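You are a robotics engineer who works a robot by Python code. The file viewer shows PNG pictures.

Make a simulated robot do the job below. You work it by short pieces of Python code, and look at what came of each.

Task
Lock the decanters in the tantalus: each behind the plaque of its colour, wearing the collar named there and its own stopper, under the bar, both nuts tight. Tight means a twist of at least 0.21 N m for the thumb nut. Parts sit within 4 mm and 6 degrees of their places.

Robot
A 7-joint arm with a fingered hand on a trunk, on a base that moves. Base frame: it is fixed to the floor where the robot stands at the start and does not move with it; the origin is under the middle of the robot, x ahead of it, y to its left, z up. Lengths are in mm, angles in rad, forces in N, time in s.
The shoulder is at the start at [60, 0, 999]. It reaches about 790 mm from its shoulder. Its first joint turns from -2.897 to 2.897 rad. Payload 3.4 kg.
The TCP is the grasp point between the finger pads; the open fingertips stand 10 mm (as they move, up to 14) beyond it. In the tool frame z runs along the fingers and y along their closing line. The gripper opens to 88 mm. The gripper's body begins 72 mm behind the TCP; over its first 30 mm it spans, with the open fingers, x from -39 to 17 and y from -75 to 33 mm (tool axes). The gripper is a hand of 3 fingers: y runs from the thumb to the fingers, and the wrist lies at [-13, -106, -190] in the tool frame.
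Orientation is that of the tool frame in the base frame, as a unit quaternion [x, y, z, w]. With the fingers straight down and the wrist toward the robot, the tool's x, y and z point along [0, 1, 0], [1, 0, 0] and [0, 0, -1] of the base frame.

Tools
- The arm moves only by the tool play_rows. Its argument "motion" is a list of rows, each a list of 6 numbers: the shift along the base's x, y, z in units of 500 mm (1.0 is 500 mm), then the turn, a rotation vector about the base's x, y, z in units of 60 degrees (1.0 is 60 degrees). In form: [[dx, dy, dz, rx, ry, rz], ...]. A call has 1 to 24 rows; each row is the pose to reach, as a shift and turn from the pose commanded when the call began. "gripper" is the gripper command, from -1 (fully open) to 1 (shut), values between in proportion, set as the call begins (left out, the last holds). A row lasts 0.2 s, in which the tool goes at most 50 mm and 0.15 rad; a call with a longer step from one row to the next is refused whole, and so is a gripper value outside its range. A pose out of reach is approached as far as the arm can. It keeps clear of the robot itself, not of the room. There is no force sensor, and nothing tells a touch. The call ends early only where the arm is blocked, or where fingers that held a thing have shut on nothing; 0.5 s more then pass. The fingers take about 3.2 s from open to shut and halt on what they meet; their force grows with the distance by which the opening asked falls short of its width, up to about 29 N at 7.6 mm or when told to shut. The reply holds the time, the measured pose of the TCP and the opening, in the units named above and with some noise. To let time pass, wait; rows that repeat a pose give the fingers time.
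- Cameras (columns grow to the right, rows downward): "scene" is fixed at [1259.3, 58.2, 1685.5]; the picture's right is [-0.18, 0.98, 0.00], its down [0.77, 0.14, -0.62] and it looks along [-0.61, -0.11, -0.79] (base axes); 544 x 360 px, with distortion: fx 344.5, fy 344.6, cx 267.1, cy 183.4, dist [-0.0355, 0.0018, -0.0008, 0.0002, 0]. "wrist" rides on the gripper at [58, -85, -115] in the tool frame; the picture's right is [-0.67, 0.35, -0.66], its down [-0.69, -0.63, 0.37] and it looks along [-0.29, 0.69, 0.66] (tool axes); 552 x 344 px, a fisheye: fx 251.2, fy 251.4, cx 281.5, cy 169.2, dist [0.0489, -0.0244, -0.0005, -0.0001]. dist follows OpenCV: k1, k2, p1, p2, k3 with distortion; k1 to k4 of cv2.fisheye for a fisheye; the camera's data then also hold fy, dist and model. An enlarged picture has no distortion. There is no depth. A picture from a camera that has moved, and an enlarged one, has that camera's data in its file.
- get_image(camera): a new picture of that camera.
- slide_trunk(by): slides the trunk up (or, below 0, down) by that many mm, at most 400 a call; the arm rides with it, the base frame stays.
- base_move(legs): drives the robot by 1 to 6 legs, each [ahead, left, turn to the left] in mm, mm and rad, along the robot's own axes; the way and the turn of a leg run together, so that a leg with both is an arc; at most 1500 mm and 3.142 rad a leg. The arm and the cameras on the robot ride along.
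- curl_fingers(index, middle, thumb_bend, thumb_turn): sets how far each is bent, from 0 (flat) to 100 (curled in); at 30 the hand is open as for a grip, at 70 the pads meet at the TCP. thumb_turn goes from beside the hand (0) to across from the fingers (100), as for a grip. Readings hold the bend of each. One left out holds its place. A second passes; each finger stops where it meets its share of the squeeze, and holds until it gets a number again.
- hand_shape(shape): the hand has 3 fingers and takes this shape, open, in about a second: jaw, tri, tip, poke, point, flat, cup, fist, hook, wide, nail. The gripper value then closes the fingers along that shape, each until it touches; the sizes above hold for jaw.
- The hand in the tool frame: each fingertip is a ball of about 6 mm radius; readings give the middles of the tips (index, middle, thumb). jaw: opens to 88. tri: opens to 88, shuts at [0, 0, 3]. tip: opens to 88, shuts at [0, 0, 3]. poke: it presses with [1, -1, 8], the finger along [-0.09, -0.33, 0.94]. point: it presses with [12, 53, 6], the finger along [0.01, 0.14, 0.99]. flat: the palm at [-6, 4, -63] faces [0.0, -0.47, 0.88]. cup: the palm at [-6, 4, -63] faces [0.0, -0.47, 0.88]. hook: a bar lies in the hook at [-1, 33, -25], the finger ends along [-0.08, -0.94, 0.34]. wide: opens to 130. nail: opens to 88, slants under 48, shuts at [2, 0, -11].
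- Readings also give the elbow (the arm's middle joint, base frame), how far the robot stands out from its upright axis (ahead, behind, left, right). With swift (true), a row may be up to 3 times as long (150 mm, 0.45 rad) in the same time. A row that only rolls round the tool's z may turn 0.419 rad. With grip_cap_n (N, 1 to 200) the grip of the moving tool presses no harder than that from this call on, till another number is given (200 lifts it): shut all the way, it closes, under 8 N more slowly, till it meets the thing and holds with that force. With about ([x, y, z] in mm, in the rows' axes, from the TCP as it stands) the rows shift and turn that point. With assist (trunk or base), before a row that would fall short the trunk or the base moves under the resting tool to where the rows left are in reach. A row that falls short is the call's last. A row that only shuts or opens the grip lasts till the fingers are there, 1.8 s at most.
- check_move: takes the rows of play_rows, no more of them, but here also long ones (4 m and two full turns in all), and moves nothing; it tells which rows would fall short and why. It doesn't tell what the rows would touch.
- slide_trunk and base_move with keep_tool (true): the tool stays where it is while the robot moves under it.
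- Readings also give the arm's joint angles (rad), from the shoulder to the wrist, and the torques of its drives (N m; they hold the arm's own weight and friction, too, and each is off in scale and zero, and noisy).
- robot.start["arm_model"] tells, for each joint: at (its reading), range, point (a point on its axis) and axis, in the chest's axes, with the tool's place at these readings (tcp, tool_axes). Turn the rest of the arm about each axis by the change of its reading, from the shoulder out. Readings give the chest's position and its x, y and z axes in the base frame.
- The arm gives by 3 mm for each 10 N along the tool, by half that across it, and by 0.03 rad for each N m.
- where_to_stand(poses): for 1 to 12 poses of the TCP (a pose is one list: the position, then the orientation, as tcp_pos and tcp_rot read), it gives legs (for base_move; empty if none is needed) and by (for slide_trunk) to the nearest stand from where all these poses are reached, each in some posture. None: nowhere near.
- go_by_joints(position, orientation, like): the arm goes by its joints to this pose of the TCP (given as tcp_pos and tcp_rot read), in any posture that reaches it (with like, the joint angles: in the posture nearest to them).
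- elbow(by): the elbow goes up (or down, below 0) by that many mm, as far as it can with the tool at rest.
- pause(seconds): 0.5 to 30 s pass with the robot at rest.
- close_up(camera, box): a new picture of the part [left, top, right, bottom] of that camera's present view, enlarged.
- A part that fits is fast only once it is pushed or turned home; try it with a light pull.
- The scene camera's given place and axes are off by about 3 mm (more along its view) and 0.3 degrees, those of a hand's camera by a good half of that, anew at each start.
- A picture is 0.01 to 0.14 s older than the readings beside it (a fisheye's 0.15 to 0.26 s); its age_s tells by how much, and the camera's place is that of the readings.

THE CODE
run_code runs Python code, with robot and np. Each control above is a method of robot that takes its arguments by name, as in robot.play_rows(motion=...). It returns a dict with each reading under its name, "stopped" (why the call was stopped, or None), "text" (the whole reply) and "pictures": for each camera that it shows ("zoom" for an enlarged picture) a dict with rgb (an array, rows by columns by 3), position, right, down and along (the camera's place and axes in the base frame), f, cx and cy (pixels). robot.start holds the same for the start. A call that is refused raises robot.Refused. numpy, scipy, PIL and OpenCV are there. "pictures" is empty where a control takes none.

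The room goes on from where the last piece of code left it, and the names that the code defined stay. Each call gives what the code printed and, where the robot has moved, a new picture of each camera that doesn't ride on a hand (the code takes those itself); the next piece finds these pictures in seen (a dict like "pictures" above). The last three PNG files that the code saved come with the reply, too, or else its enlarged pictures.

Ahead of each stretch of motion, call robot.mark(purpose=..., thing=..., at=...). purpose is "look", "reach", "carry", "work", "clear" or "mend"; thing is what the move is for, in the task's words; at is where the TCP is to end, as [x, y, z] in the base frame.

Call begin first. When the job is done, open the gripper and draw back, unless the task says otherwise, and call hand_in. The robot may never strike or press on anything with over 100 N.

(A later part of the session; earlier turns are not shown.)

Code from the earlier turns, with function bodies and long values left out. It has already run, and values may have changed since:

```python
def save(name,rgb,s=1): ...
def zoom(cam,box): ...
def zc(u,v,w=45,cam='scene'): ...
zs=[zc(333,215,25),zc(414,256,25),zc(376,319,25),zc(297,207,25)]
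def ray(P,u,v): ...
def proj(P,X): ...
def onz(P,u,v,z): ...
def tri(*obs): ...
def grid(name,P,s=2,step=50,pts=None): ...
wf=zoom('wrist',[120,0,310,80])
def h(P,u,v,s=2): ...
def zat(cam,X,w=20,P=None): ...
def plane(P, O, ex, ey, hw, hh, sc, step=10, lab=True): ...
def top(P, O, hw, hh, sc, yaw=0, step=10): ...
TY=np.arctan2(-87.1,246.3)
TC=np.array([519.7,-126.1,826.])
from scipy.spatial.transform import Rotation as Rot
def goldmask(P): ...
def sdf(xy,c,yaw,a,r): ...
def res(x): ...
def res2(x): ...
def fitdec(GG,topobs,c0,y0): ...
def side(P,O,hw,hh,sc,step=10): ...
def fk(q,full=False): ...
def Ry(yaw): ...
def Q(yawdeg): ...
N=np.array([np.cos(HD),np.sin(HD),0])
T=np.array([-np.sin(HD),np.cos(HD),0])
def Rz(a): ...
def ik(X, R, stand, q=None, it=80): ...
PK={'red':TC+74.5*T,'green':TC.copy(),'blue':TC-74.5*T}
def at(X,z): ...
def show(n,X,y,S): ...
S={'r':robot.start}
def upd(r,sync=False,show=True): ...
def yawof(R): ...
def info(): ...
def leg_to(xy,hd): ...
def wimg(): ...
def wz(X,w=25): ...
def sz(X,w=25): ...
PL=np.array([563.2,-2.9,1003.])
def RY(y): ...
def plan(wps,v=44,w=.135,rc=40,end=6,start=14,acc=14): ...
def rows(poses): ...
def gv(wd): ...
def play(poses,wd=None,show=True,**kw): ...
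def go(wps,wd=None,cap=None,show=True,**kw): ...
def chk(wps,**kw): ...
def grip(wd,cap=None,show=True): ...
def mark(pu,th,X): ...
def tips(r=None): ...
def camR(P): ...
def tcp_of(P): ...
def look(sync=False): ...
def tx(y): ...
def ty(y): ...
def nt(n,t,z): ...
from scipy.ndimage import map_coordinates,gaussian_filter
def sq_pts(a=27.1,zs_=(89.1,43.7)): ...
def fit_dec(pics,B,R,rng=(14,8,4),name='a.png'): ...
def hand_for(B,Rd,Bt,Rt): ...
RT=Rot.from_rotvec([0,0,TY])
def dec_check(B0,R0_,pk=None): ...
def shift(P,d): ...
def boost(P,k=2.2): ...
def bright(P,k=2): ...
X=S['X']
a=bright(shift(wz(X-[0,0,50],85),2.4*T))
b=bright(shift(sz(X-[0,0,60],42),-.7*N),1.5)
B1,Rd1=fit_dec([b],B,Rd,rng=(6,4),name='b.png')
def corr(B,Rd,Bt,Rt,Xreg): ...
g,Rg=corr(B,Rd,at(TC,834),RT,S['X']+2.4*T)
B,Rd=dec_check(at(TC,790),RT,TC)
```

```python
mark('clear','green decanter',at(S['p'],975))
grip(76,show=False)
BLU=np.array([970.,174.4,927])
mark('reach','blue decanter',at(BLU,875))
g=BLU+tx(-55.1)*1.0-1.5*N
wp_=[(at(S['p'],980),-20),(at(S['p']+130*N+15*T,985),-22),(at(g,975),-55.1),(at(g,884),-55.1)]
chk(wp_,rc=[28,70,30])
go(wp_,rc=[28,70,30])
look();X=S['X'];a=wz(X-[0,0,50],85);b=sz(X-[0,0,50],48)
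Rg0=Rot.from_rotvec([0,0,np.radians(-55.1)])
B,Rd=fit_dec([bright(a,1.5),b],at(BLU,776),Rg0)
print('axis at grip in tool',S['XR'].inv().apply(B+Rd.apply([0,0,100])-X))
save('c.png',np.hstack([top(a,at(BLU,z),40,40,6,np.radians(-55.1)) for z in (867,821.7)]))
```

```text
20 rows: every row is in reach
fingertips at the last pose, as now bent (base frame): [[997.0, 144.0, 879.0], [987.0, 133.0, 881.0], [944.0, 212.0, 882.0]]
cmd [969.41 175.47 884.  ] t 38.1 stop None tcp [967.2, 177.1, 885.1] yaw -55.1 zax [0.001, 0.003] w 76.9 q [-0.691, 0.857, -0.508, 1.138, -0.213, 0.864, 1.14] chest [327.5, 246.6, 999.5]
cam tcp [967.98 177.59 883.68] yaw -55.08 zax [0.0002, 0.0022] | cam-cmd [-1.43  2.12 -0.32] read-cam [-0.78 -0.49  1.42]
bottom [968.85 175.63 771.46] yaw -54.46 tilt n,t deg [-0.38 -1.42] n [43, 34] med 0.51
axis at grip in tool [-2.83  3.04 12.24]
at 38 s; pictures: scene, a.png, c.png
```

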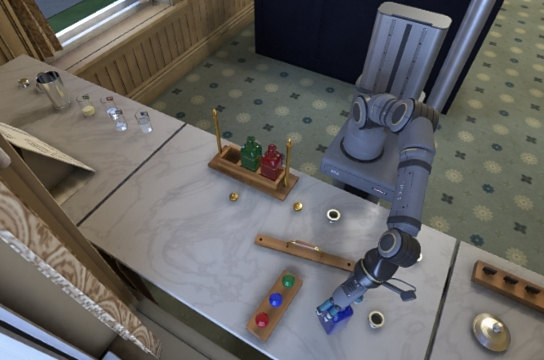

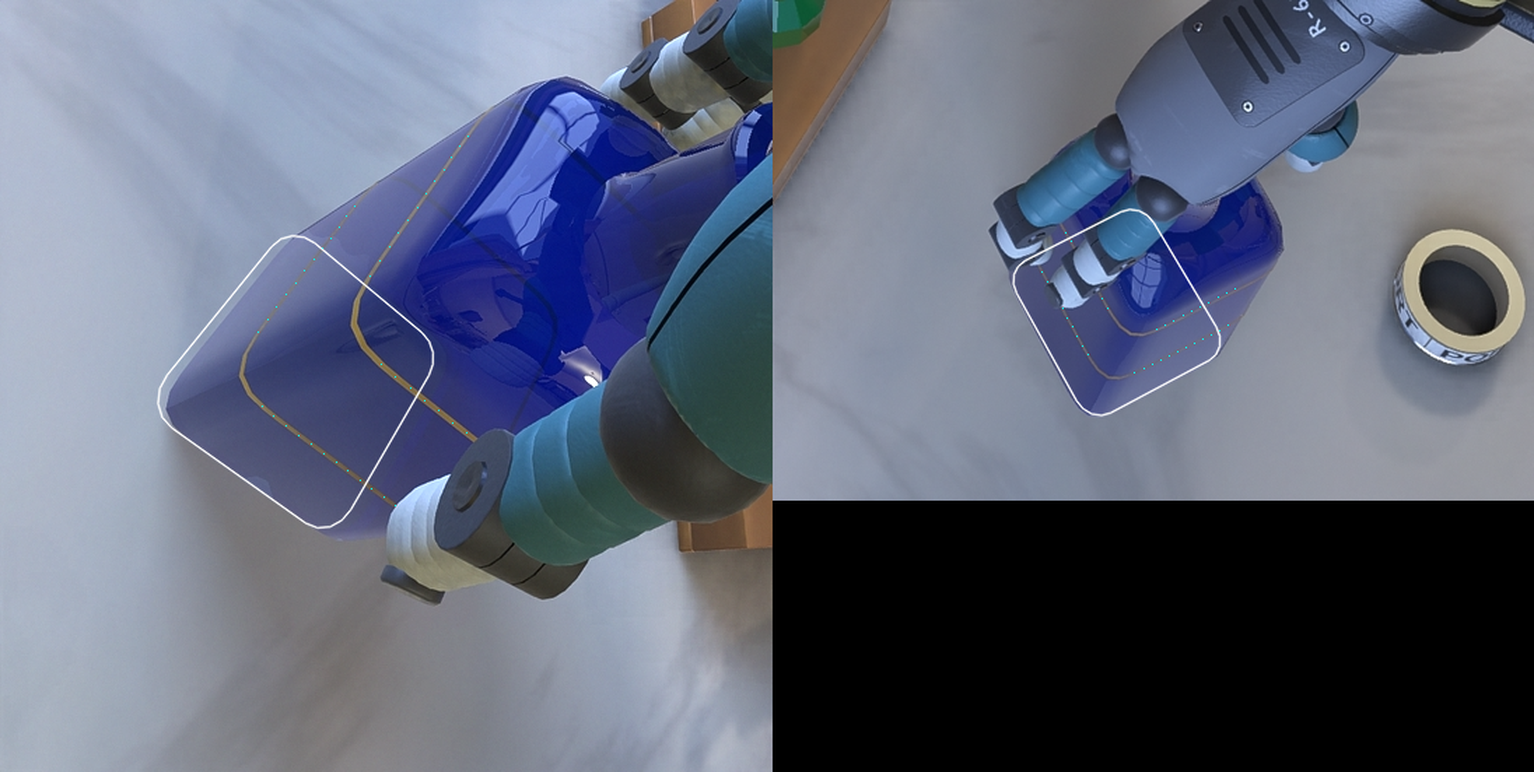

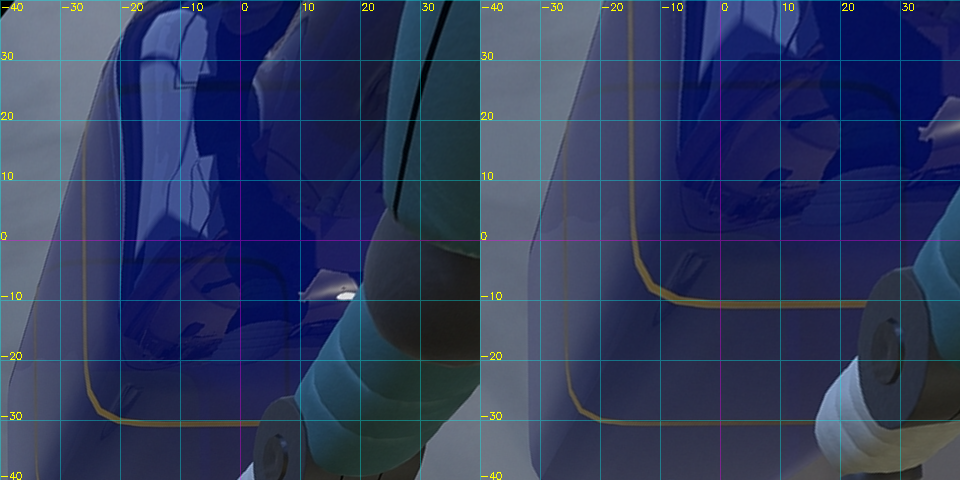

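```python
g=S['p']-tx(-55.1)*1.0+ty(-55.1)*3-[0,0,9.5]
go([(g,None)],end=4,start=5,show=False)
r=grip(0)
assert 36<r['width']<50
mark('carry','blue decanter',at(PK['blue'],890))
g=PK['blue']+2*N-2*T
wp_=[(at(S['p'],975),None),(at(g+115*N+12*T,962),-20.3),(at(g,953),-20.3),(at(g,938),-20.3)]
ps=plan(wp_,v=38,rc=[28,60,12],start=8,acc=10)
for X,R in ps: print(round(X@N),round(X@T),round(X[2]),round(yawof(R)),end=' | ')
chk(wp_,rc=[28,60,12])
```

```text
cmd [970.3  172.44 874.5 ] t 40.9 stop None tcp [970.0, 172.9, 876.5] yaw -55.1 zax [0.001, 0.003] w 49.0 q [-0.682, 0.874, -0.506, 1.14, -0.211, 0.846, 1.141] chest [327.4, 246.8, 999.5]
[[5.4, 33.6, 6.1], [-8.6, 32.3, 2.8], [1.1, -27.6, 2.5]] [43.0, 46.0, 54.0, 99.0]
857 487 882 -55 | 857 487 900 -55 | 857 487 928 -55 | 855 483 965 -55 | 841 450 974 -53 | 827 415 973 -50 | 812 380 972 -48 | 797 345 971 -45 | 783 310 970 -43 | 768 275 969 -40 | 753 240 969 -38 | 739 205 968 -35 | 724 170 967 -33 | 709 135 966 -30 | 695 100 965 -28 | 680 65 964 -26 | 664 31 963 -23 | 640 2 961 -21 | 605 -13 959 -20 | 570 -18 956 -20 | 544 -20 954 -20 | 534 -21 944 -20 | 534 -21 938 -20 | 20 rows: every row is in reach
fingertips at the last pose, as now bent (base frame): [[529.0, -206.0, 932.0], [523.0, -219.0, 935.0], [470.0, -189.0, 935.0]]
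at 41 s; pictures: scene
```

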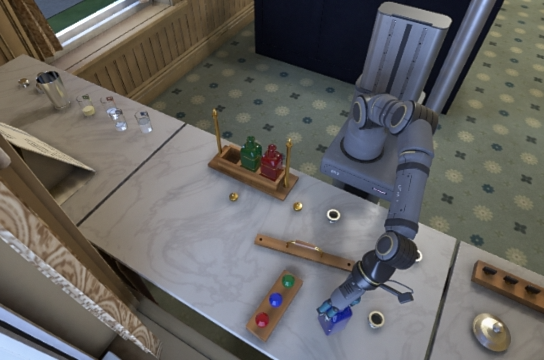

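```python
look();X=S['X'];a=wz(X-[0,0,30],95);b=sz(X-[0,0,30],42)
B,Rd=fit_dec([bright(a,1.5)],at(BLU,776),Rg0,name='b.png')
print('axis at grip in tool',S['XR'].inv().apply(B+Rd.apply([0,0,100])-X))
B,Rd=fit_dec([bright(a,1.5),b],at(BLU,776),Rg0)
print('axis at grip in tool',S['XR'].inv().apply(B+Rd.apply([0,0,100])-X))
grid('c.png',b)
```

```text
cam tcp [968.29 173.98 875.29] yaw -55.04 zax [0.0015, 0.0039] | cam-cmd [-2.01  1.54  0.79] read-cam [ 1.71 -1.08  1.21]
bottom [968.68 172.73 774.57] yaw -56.69 tilt n,t deg [ 0.34 -0.54] n [40] med 0.09
axis at grip in tool [-0.82  2.27  0.72]
bottom [968.93 172.18 772.12] yaw -56.67 tilt n,t deg [ 0.41 -0.94] n [40, 15] med 0.09
axis at grip in tool [-1.44  3.39  3.17]
at 41 s; pictures: b.png, a.png, c.png
```

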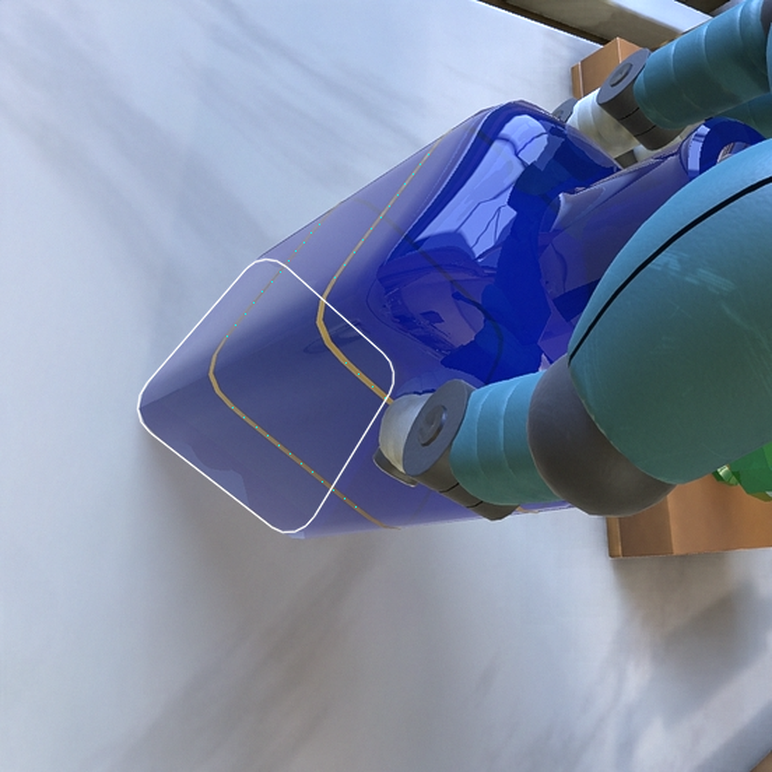

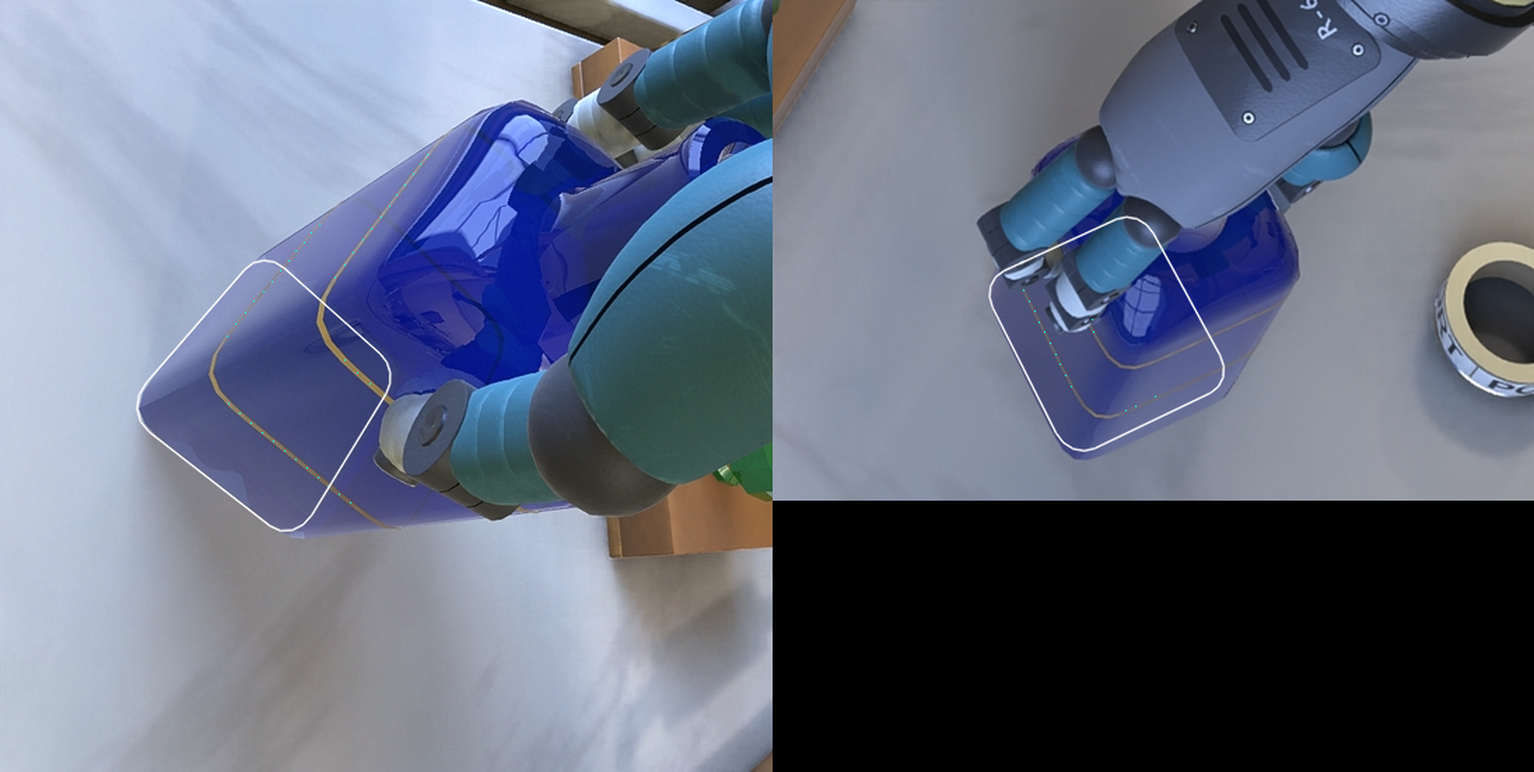

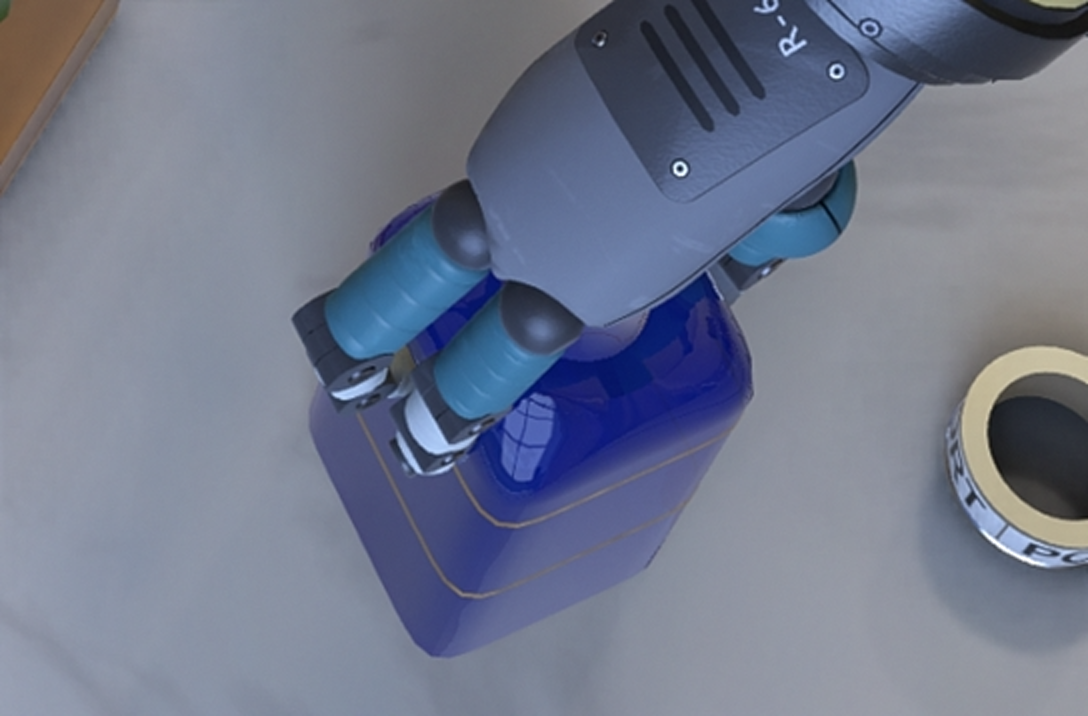

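```python
g=PK['blue']-1*N-1*T
wp_=[(at(S['p'],975),None),(at(g+115*N+12*T,962),-18.5),(at(g,954),-18.5),(at(g,939),-18.5)]
go(wp_,v=38,rc=[28,60,12],start=3,acc=9)
print(S['r']['fingertips'])
B,Rd=dec_check(at(PK['blue'],838),RT,PK['blue'])
grid('c.png',sz(at(PK['blue'],960),45))
```

```text
cmd [ 493.49 -196.91  939.  ] t 46.8 stop None tcp [493.8, -197.7, 938.3] yaw -18.4 zax [0.001, 0.008] w 48.0 q [0.817, 0.328, -0.466, 1.74, 0.89, 1.087, -1.696] chest [327.1, 246.8, 998.8]
[[5.4, 33.6, 6.1], [-9.2, 33.5, 3.4], [0.3, -28.4, 2.8]]
cam tcp [ 493.86 -196.48  938.38] yaw -18.48 zax [0.0019, 0.004] | cam-cmd [ 0.37  0.43 -0.62] read-cam [-0.06 -1.22 -0.08]
bottom [ 496.01 -195.36  838.58] yaw -19.20 tilt n,t deg [ 0.34 -1.32] n [36, 38] med 0.35
bottom in tool [ 1.31  1.63 99.81]
off n,t 0.8490869711459637 1.306905453730859
at 47 s; pictures: scene, a.png, b.png, c.png
```

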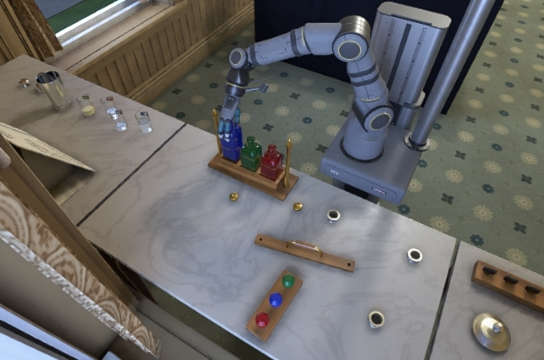

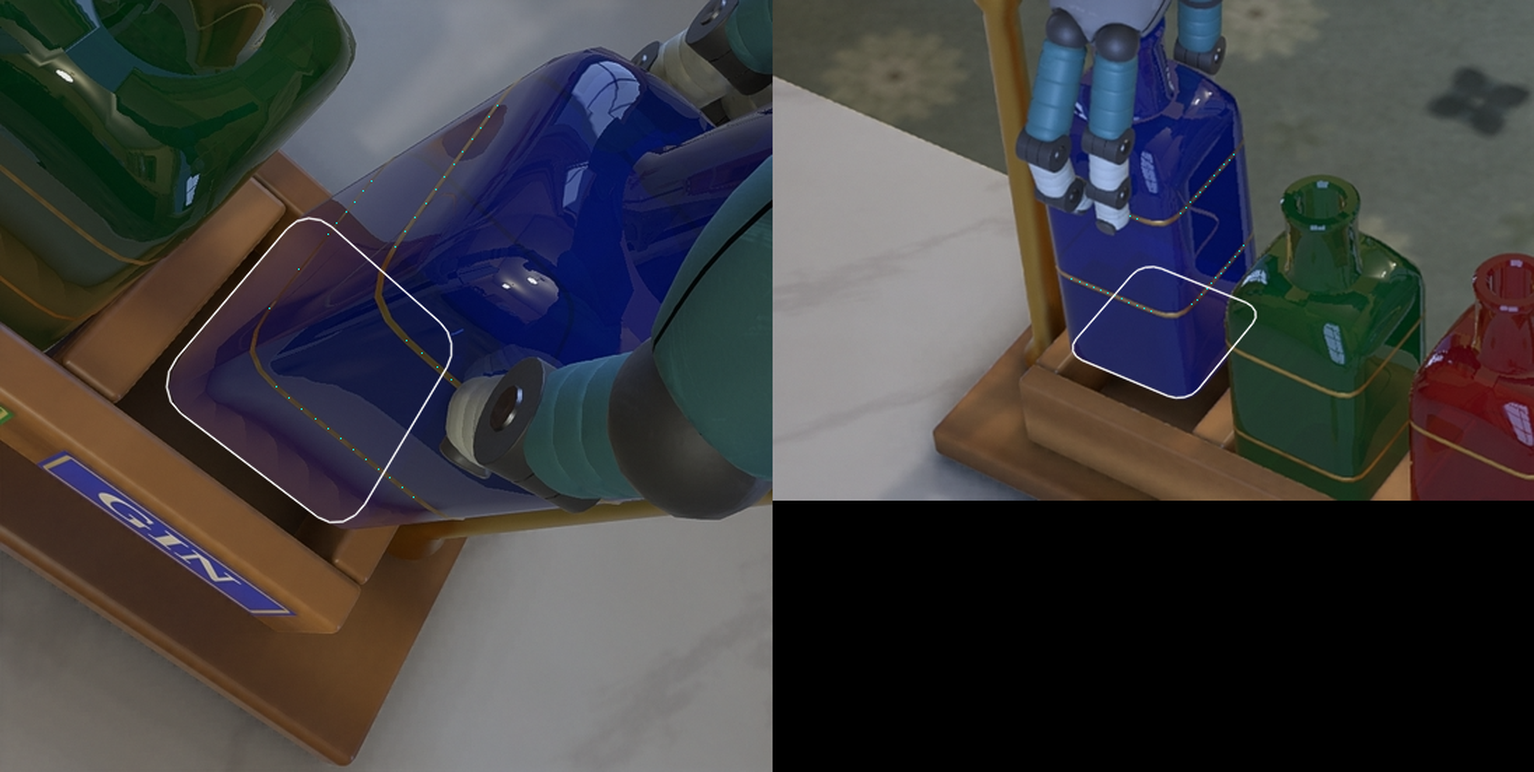

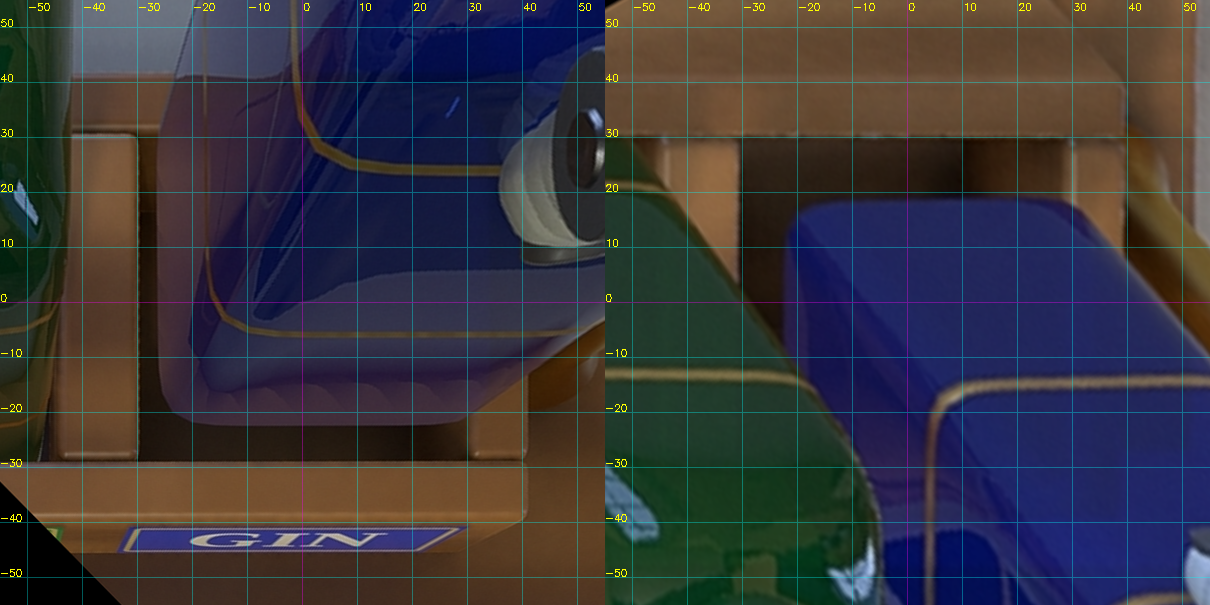

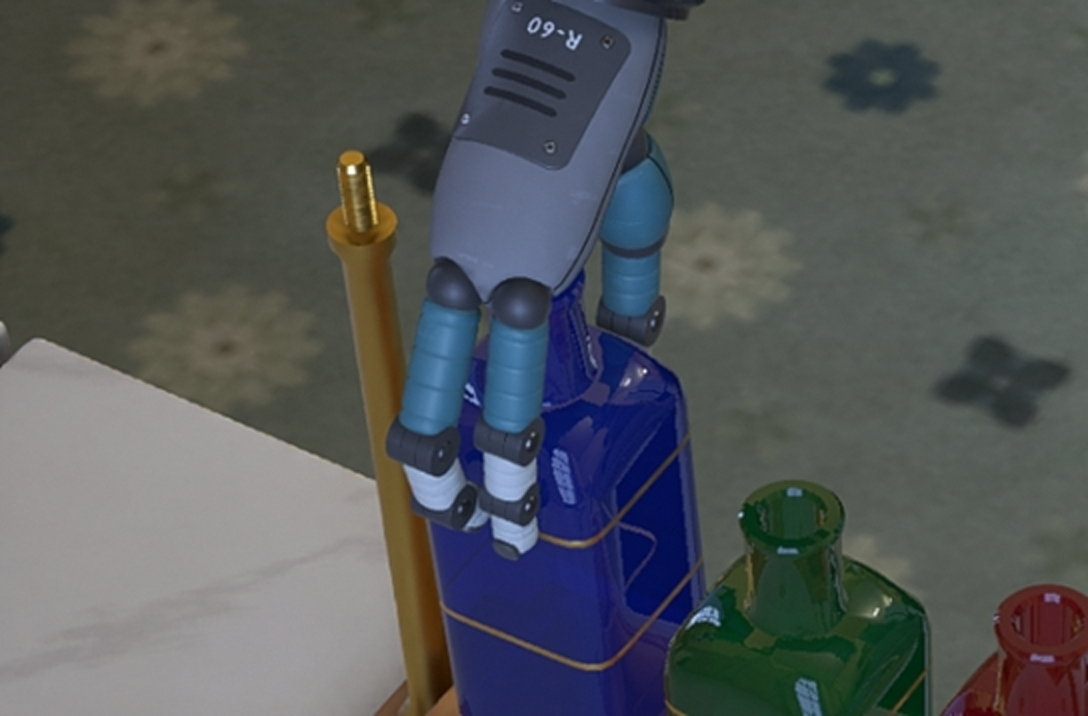

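```python
X=S['X'];a=bright(shift(wz(X-[0,0,50],85),.3*T-1*N),1.8);b=bright(shift(sz(X-[0,0,60],42),-.7*T),1.5)
B,Rd=fit_dec([a,b],B,Rd,rng=(6,4),name='c.png')
g,Rg=corr(B,Rd,at(PK['blue'],833),RT,S['X']+.3*T-N);print(g-S['p'])
assert np.linalg.norm((g-S['p'])[:2])<4
print(S['r']['joint torques'])
go([(g,Rg),(g-[0,0,43],Rg)],v=12,rc=2,start=4,acc=4,end=3)
print(S['r']['joint torques'],S['r']['fingertips'])
B,Rd=dec_check(at(PK['blue'],790),RT,PK['blue'])
grid('c.png',sz(at(TC,900),62))
```

```text
bottom [ 495.26 -194.98  837.8 ] yaw -19.05 tilt n,t deg [ 0.48 -1.38] n [40, 41] med 0.18
[-0.46  1.26 -4.81]
[-0.85, -7.75, -0.64, -3.91, 0.63, 0.14, 0.09]
cmd [ 493.04 -195.65  891.19] t 48.5 stop None tcp [494.4, -196.1, 892.3] yaw -19.0 zax [0.0, -0.024] w 48.1 q [0.799, 0.386, -0.478, 1.834, 1.005, 0.979, -1.85] chest [327.1, 246.9, 999.0]
[-0.33, -5.95, -0.73, -2.81, 0.35, 0.11, -0.01] [[5.4, 33.6, 6.1], [-9.2, 33.5, 3.4], [0.3, -28.4, 2.8]]
cam tcp [ 495.35 -196.04  892.94] yaw -18.89 zax [-0.0034, -0.0233] | cam-cmd [ 2.31 -0.39  1.76] read-cam [-0.95 -0.06 -0.64]
bottom [ 504.77 -200.68  791.71] yaw -18.68 tilt n,t deg [-8.47  0.21] n [35, 37] med 0.41
bottom in tool [  1.     9.98 101.29]
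off n,t 10.888429137059356 -0.779281285772138
at 49 s; pictures: scene, a.png, b.png, c.png
```

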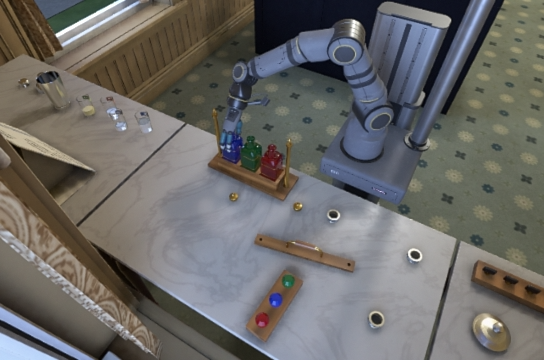

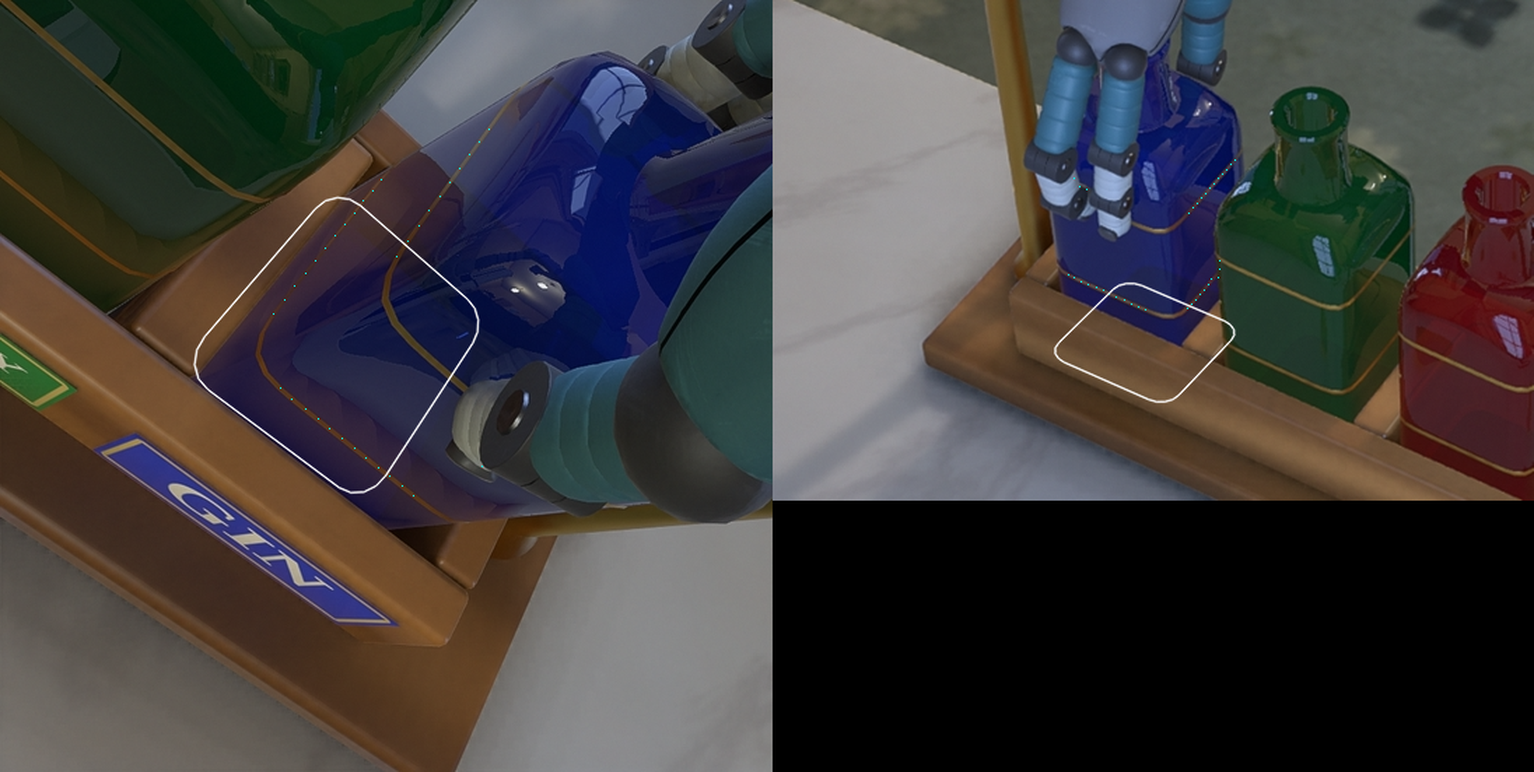

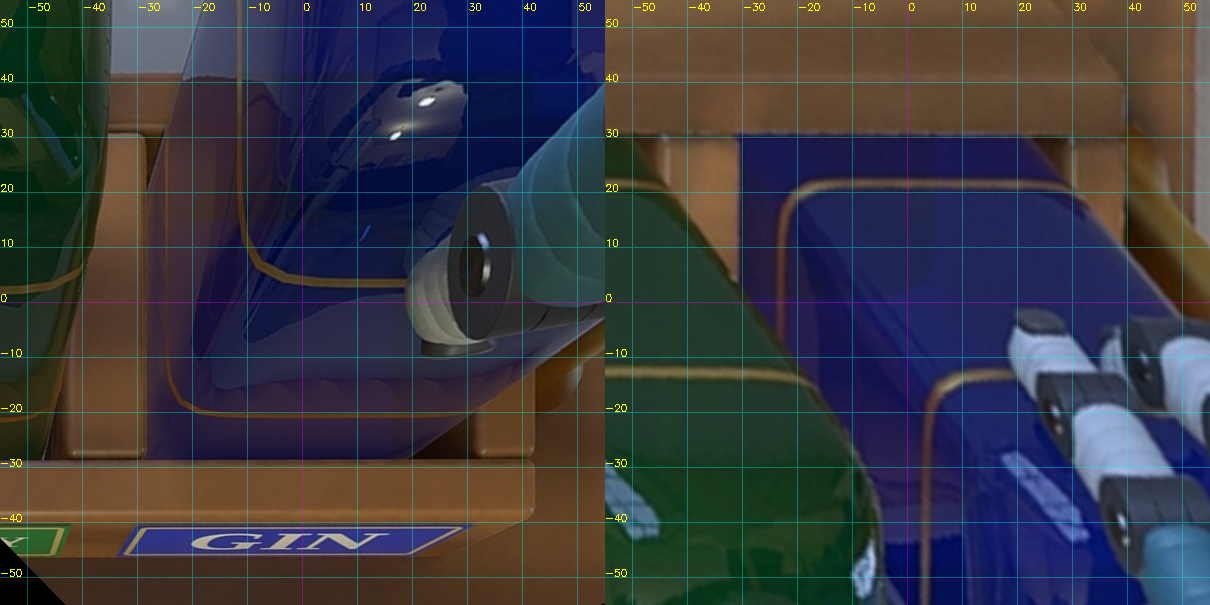

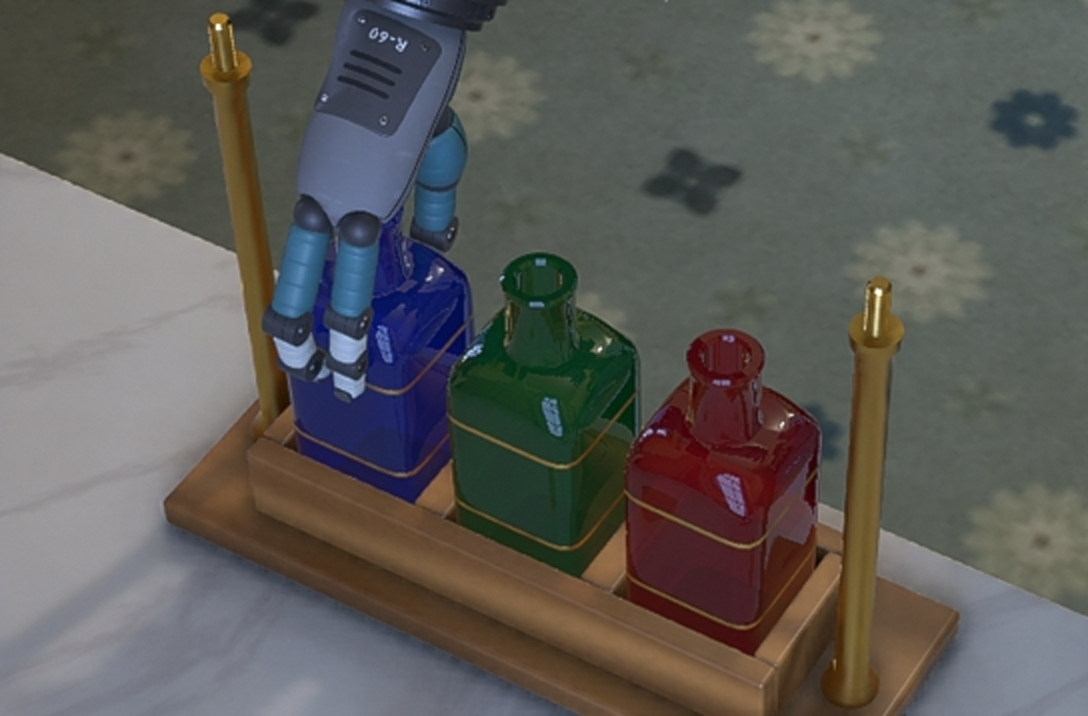

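```python
mark('clear','blue decanter',at(S['p'],975))
grip(78,show=False)
CO={'gin':np.array([747.5,397.5,790.5]),'sherry':np.array([650.5,157.7,790.5]),'port':np.array([948,286.5,790.5])}
mark('reach','GIN collar',at(CO['gin'],788))
g=CO['gin']+1.5*T
wp_=[(at(S['p'],985),-19.5),(nt(650,10,985),-19.5),(nt(645,260,965),-19.5),(at(g,870),-19.5),(at(g,812),-19.5)]
chk(wp_,rc=[28,60,100,35])
```

```text
23 rows: every row is in reach
fingertips at the last pose, as now bent (base frame): [[796.0, 387.0, 810.0], [788.0, 375.0, 808.0], [705.0, 414.0, 810.0]]
at 50 s; pictures: scene
```

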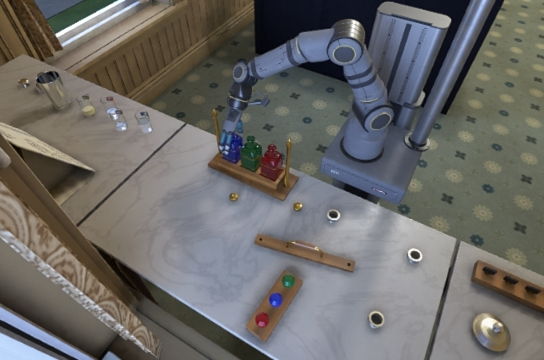

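```python
go(wp_,wd=63,rc=[28,60,100,35])
look()
def circ(C,R,r,n=72):
    t=np.arange(n)*2*np.pi/n;u=np.stack([np.cos(t),np.sin(t),0*t],1)
    return C+R.apply(u)*r,R.apply(u)
I3=Rot.identity()
a=wz(CO['gin'],55);b=sz(CO['gin']+[0,0,10],40)
grid('a.png',a,pts=tips());grid('b.png',b,pts=tips())
save('c.png',np.hstack([top(a,CO['gin'],30,30,9,TY,5),top(b,CO['gin'],30,30,9,TY,5)]))
snk=sz(at(TC,950),55)
```

```text
cmd [748.   398.91 812.  ] t 55.8 stop None tcp [749.2, 399.2, 813.9] yaw -19.5 zax [0.001, -0.002] w 63.5 q [-0.089, 0.545, 0.983, 2.189, -1.536, 0.93, 2.119] chest [328.5, 247.3, 998.7]
cam tcp [749.12 399.21 813.76] yaw -19.58 zax [0.0014, -0.0033] | cam-cmd [1.12 0.29 1.76] read-cam [ 0.08 -0.01  0.14]
at 56 s; pictures: scene, a.png, b.png, c.png
```

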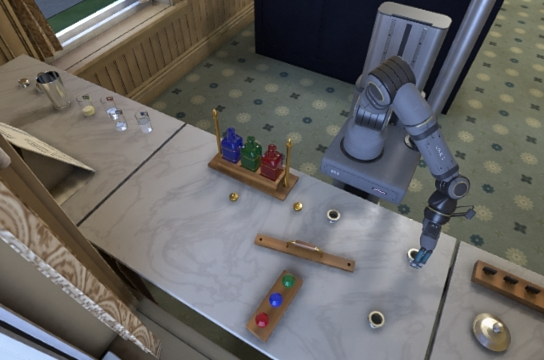

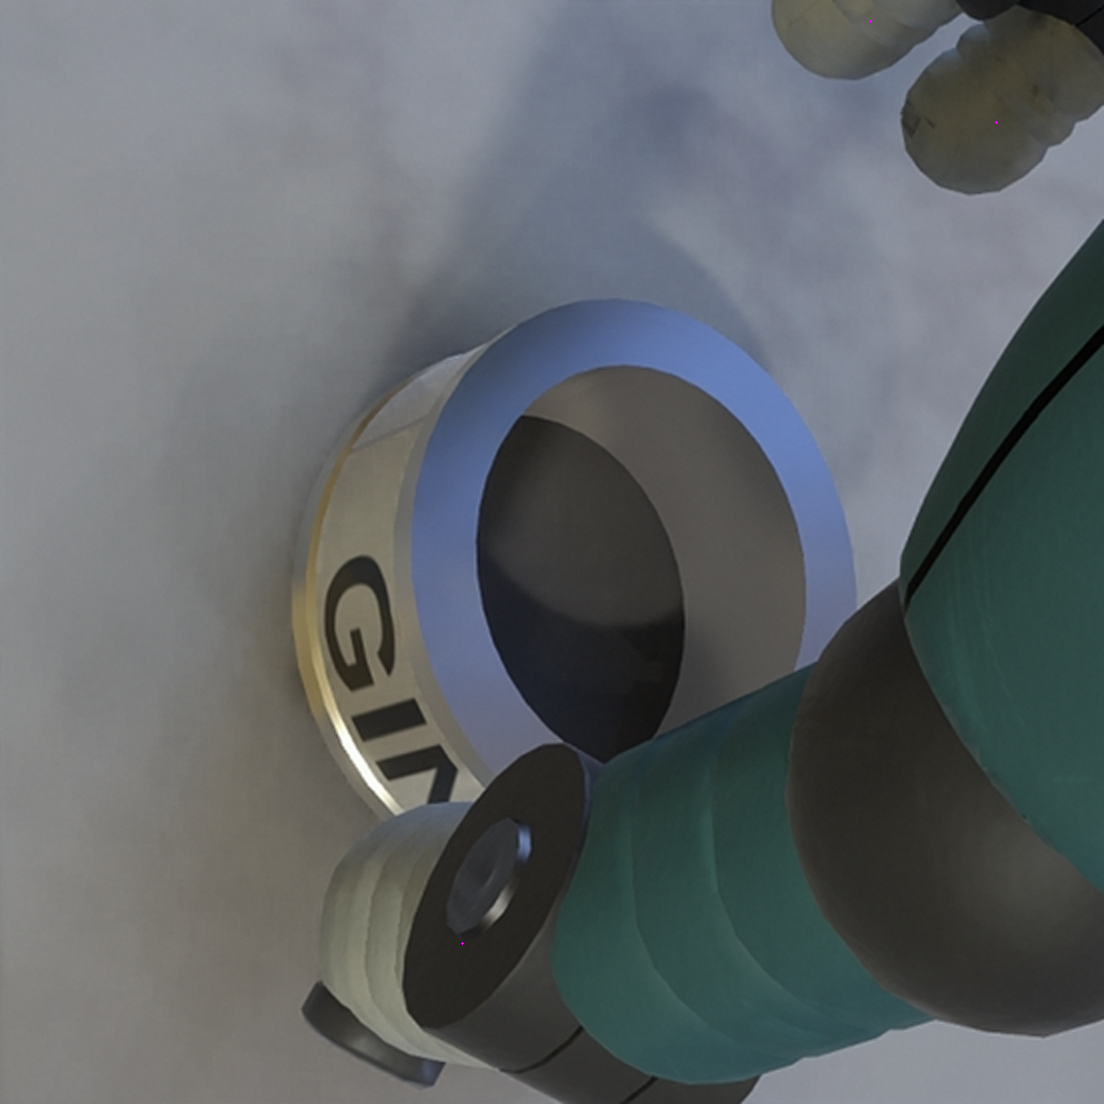

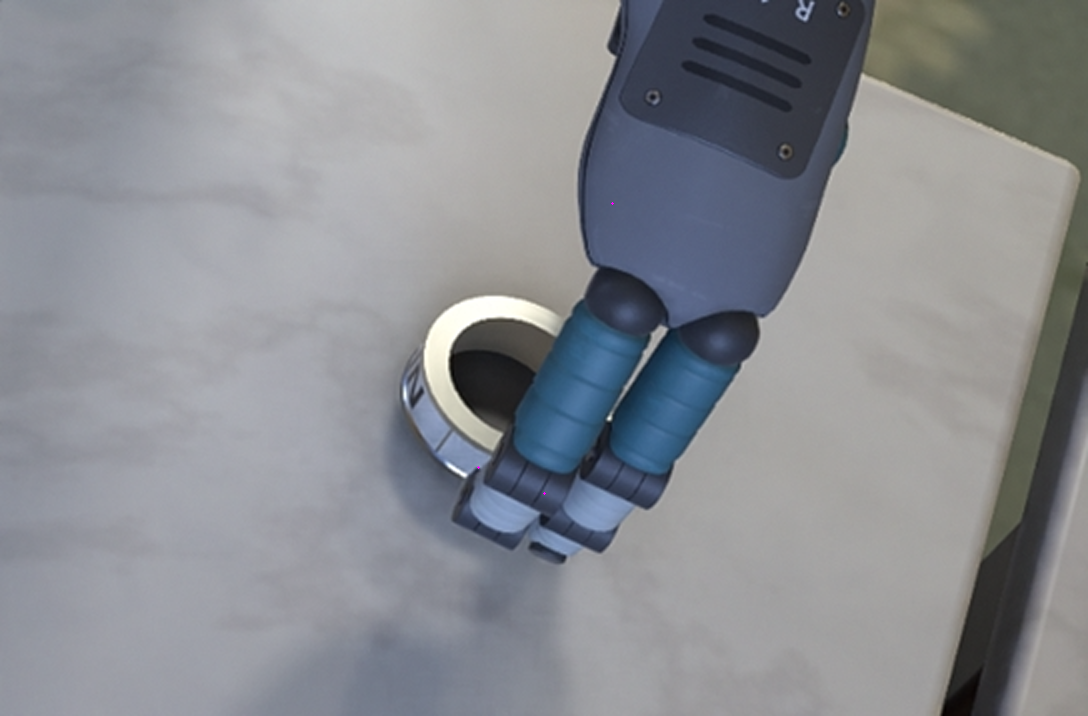

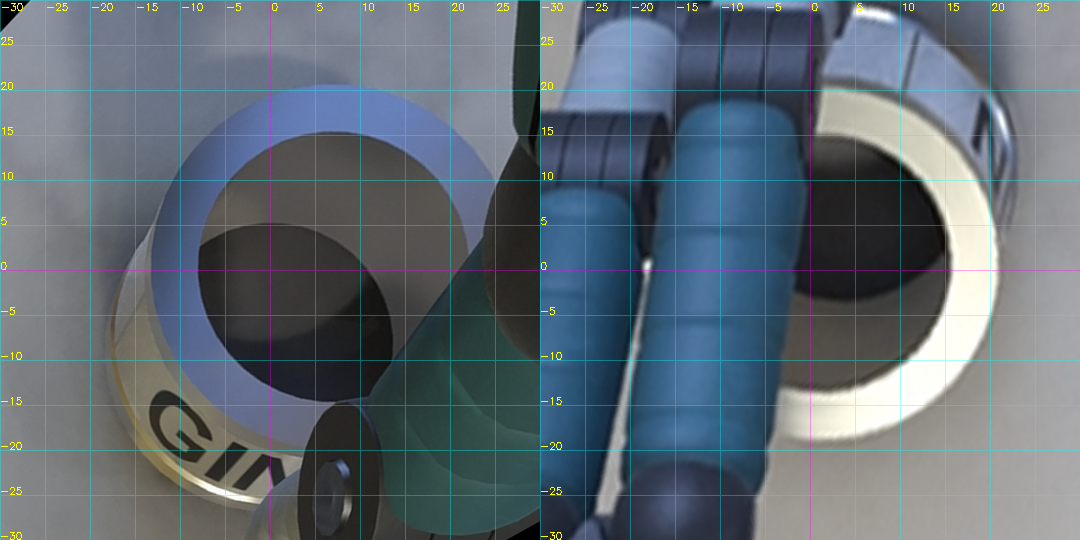

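```python
def edges(P,C,R,r,rg,n=120,th=4,arc=None):
    im=np.asarray(P['rgb']).astype(float);im=np.stack([gaussian_filter(im[...,k],.8) for k in range(3)],-1)
    X,u=circ(C,R,r,n);s=np.linspace(-rg,rg,41)
    Q_=proj(P,(X[:,None]+u[:,None]*s[None,:,None]).reshape(-1,3)).reshape(n,41,2)
    v=np.stack([map_coordinates(im[...,k],[Q_[...,1],Q_[...,0]],order=3,mode='nearest') for k in range(3)],-1)
    px=np.linalg.norm(Q_[:,1]-Q_[:,0],axis=1)
    gr=np.linalg.norm(np.gradient(v,axis=1),axis=2)/px[:,None]
    j=gr.argmax(1);ok=(gr.max(1)>th)&(j>0)&(j<40)
    q=Q_[np.arange(n),j];ok&=(q[:,0]>1)&(q[:,1]>1)&(q[:,0]<im.shape[1]-2)&(q[:,1]<im.shape[0]-2)
    if arc is not None:
        ang=np.degrees(np.arctan2(u@T,u@N));ok&=np.any([((ang-a0)%360)<=(a1-a0) for a0,a1 in arc],axis=0)
    return q[ok]
def onpl(P,q,C,R):
    nz=R.apply([0,0,1.]);d=((q[:,:1]-P['cx'])/P['f'])*P['right']+((q[:,1:]-P['cy'])/P['f'])*P['down']+P['along']
    o=P['position'];return o+d*(((C-o)@nz)/(d@nz))[:,None]
rng_=np.random.default_rng(0)
def fcirc(P,C,r,R=I3,rgs=(2,1,.6),arc=None,th=4,tol=.2,rtol=.09):
    # circle on the plane through C; free centre and radius; RANSAC
    C=np.array(C,float);r0=r
    for rg in rgs:
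        q=edges(P,C,R,r,rg,arc=arc,th=th);xy=R.inv().apply(onpl(P,q,C,R)-C)[:,:2];best=None
        def lsq(z):
            s=np.linalg.lstsq(np.c_[2*z,np.ones(len(z))],(z**2).sum(1),rcond=None)[0];return s[:2],np.sqrt(max(s[2]+s[0]**2+s[1]**2,0))
        for _ in range(300):
            c,rr=lsq(xy[rng_.choice(len(xy),3,replace=False)])
            if abs(rr/r0-1)>rtol: continue
            inl=np.abs(np.linalg.norm(xy-c,axis=1)-rr)<tol
            if best is None or inl.sum()>best.sum(): best=inl
        c,r=lsq(xy[best]);C=C+R.apply([*c,0])
    return C,float(r),int(best.sum())
def NT(d): return np.array([d@N,d@T,d[2]])
for n_,z in zip(['sherry','gin','port'],zs):
    for r_ in (19.6,14.4):
        print(n_,fcirc(z,CO[n_],r_,rgs=(2.5,1,.8),tol=.3))
for r_ in (20.1,15): print('w',fcirc(a,CO['gin']-7*T+.4*N,r_))
print('w bottom',fcirc(a,onz(a,*proj(a,CO['gin']-8.3*N+0*T)[0],776),15,arc=[(-100,30)]))
for r_ in (19.6,14.4): print('wf',fcirc(wf,CO['sherry'],r_,rgs=(3,1.5,1),tol=.4))
```

```text
sherry (array([651.28, 156.72, 790.5 ]), 19.553785275628357, 120)
sherry (array([651.28, 156.72, 790.5 ]), 14.382015609844391, 120)
gin (array([747.92, 395.97, 790.5 ]), 19.571674325541128, 120)
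gin (array([747.92, 395.98, 790.5 ]), 14.429300305174596, 120)
port (array([948.52, 285.18, 790.5 ]), 19.581502955858777, 96)
port (array([948.5 , 285.19, 790.5 ]), 14.490240617420639, 120)
w (array([745.47, 390.73, 790.5 ]), 20.281382868917333, 77)
w (array([745.52, 390.73, 790.5 ]), 15.031552154794177, 93)
w bottom (array([745.08, 391.35, 776.  ]), 14.879904025933413, 43)
wf (array([651.55, 159.67, 790.5 ]), 19.68683831990386, 107)
wf (array([651.67, 159.7 , 790.5 ]), 14.600486546255954, 119)
at 56 s; pictures: none, as the robot has not moved
```

```python
def true_pos(P,C,r_app,r_true): return P['position']+(C-P['position'])*r_true/r_app
def intool(C): return S['XR'].inv().apply(C-S['X'])
def collar_w(P,C0,R=I3,rgs=(3,1.2,.6)):
    Ci,ri,ni=fcirc(P,C0,14.6,R,rgs);Co,ro,no=fcirc(P,Ci,ri*1.348,R,(1,.6))
    A,B_=true_pos(P,Ci,ri,14.47),true_pos(P,Co,ro,19.53)
    print('inner',intool(A),ni,'outer',intool(B_),no)
    return (A+B_)/2
C=collar_w(a,np.array([745.5,390.7,790.5]))
d=C-(S['X']+S['XR'].apply([-1.5,0,-2.5]));print(d)
g=S['p']+d
go([(at(g,g[2]+11),None),(g,None)],v=10,rc=4,start=5,acc=4,end=3)
print(S['r']['joint torques'])
look();a=wz(S['X'],65);C=collar_w(a,C)
grid('a.png',a,pts=tips());print(S['r']['fingertips'])
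```

```text
inner [-6.61 -3.77 18.12] 93 outer [-6.65 -3.79 18.15] 77
[ -5.25  -3.64 -20.63]
cmd [742.75 395.28 791.37] t 57.8 stop None tcp [743.7, 395.7, 791.1] yaw -19.5 zax [0.001, -0.002] w 63.5 q [-0.127, 0.597, 0.927, 2.215, -1.627, 0.929, 2.211] chest [328.5, 247.2, 998.7]
[-0.24, -5.66, 3.37, -2.01, -0.15, 0.22, 0.05]
cam tcp [743.17 395.67 790.8 ] yaw -19.45 zax [0.0003, -0.0022] | cam-cmd [ 0.41  0.39 -0.57] read-cam [0.53 0.03 0.3 ]
inner [-1.61 -0.13 -5.27] 86 outer [-1.74  0.04 -5.02] 77
[[4.9, 36.2, 3.7], [-8.7, 37.6, 3.0], [0.1, -38.6, 3.7]]
at 58 s; pictures: scene, a.png
```

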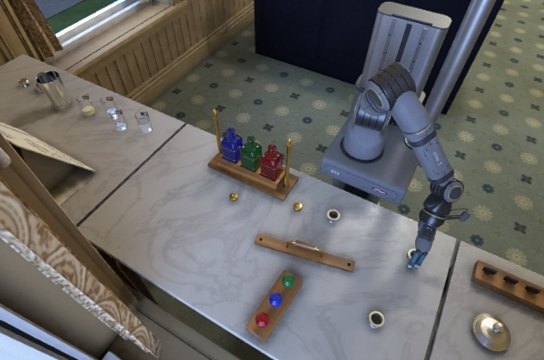

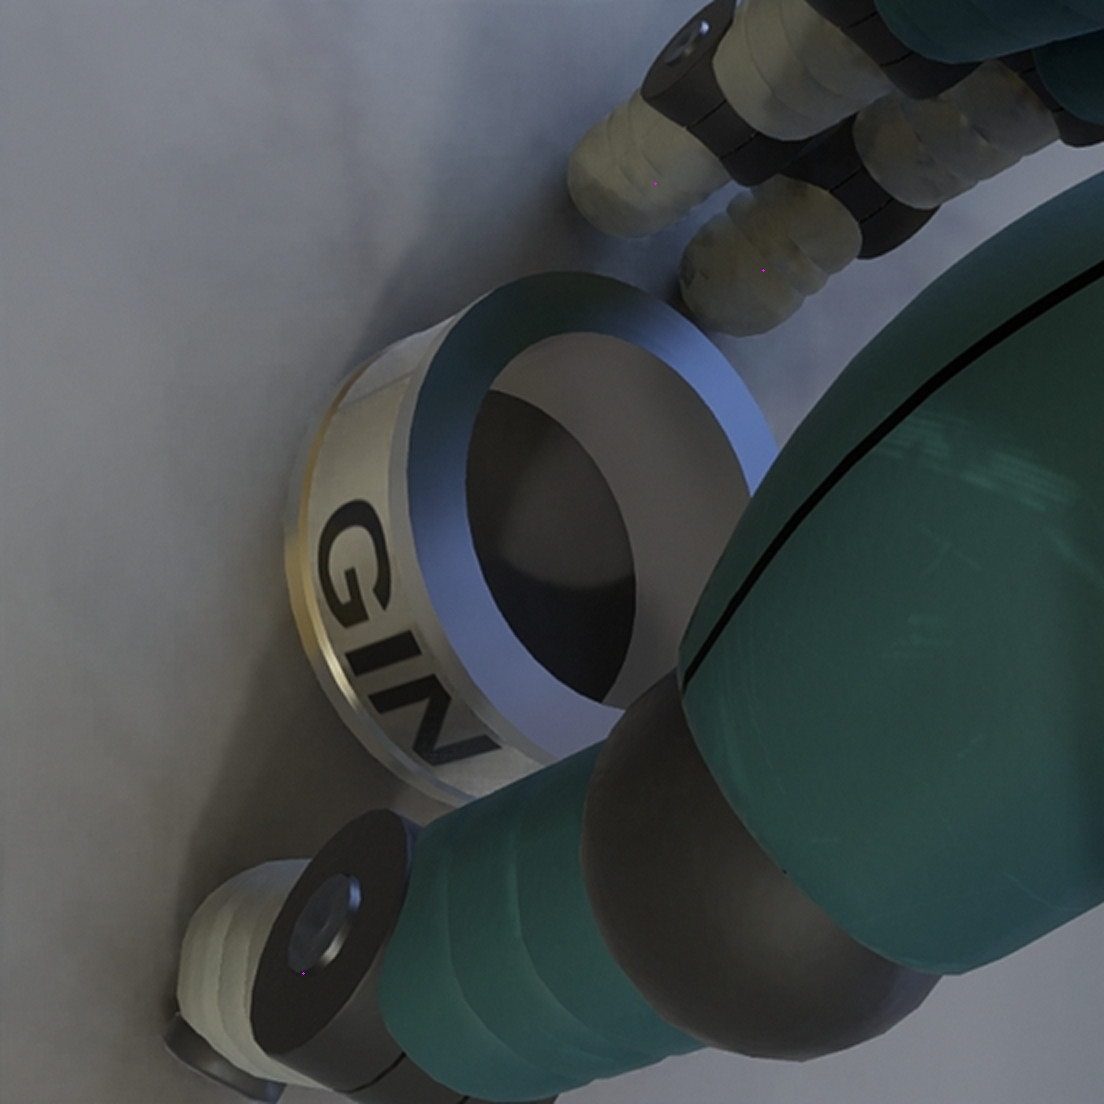

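```python
r=play([(S['p']+[0,0,1.5],S['R'])]*6,0,grip_cap_n=10);print(r['fingertips'],r['bend'])
look();a=wz(S['X'],65);C=collar_w(a,S['X']+S['XR'].apply([-1.6,0,-3.5]))
grid('a.png',a,pts=tips())
```

```text
cmd [742.75 395.28 792.87] t 59.5 stop None tcp [742.2, 395.6, 793.2] yaw -19.5 zax [0.001, -0.002] w 31.4 q [-0.122, 0.586, 0.932, 2.22, -1.62, 0.927, 2.206] chest [328.6, 247.3, 998.7]
[[4.9, 20.2, 2.8], [-9.0, 21.0, 2.4], [0.9, -25.5, 3.4]] [57.0, 57.0, 54.0, 100.0]
cam tcp [741.45 395.07 792.37] yaw -19.56 zax [0.0032, -0.0021] | cam-cmd [-1.31 -0.21 -0.5 ] read-cam [0.75 0.53 0.83]
inner [-4.8   7.24  3.53] 32 outer [-5.84  1.18  0.61] 21
at 60 s; pictures: scene, a.png
```

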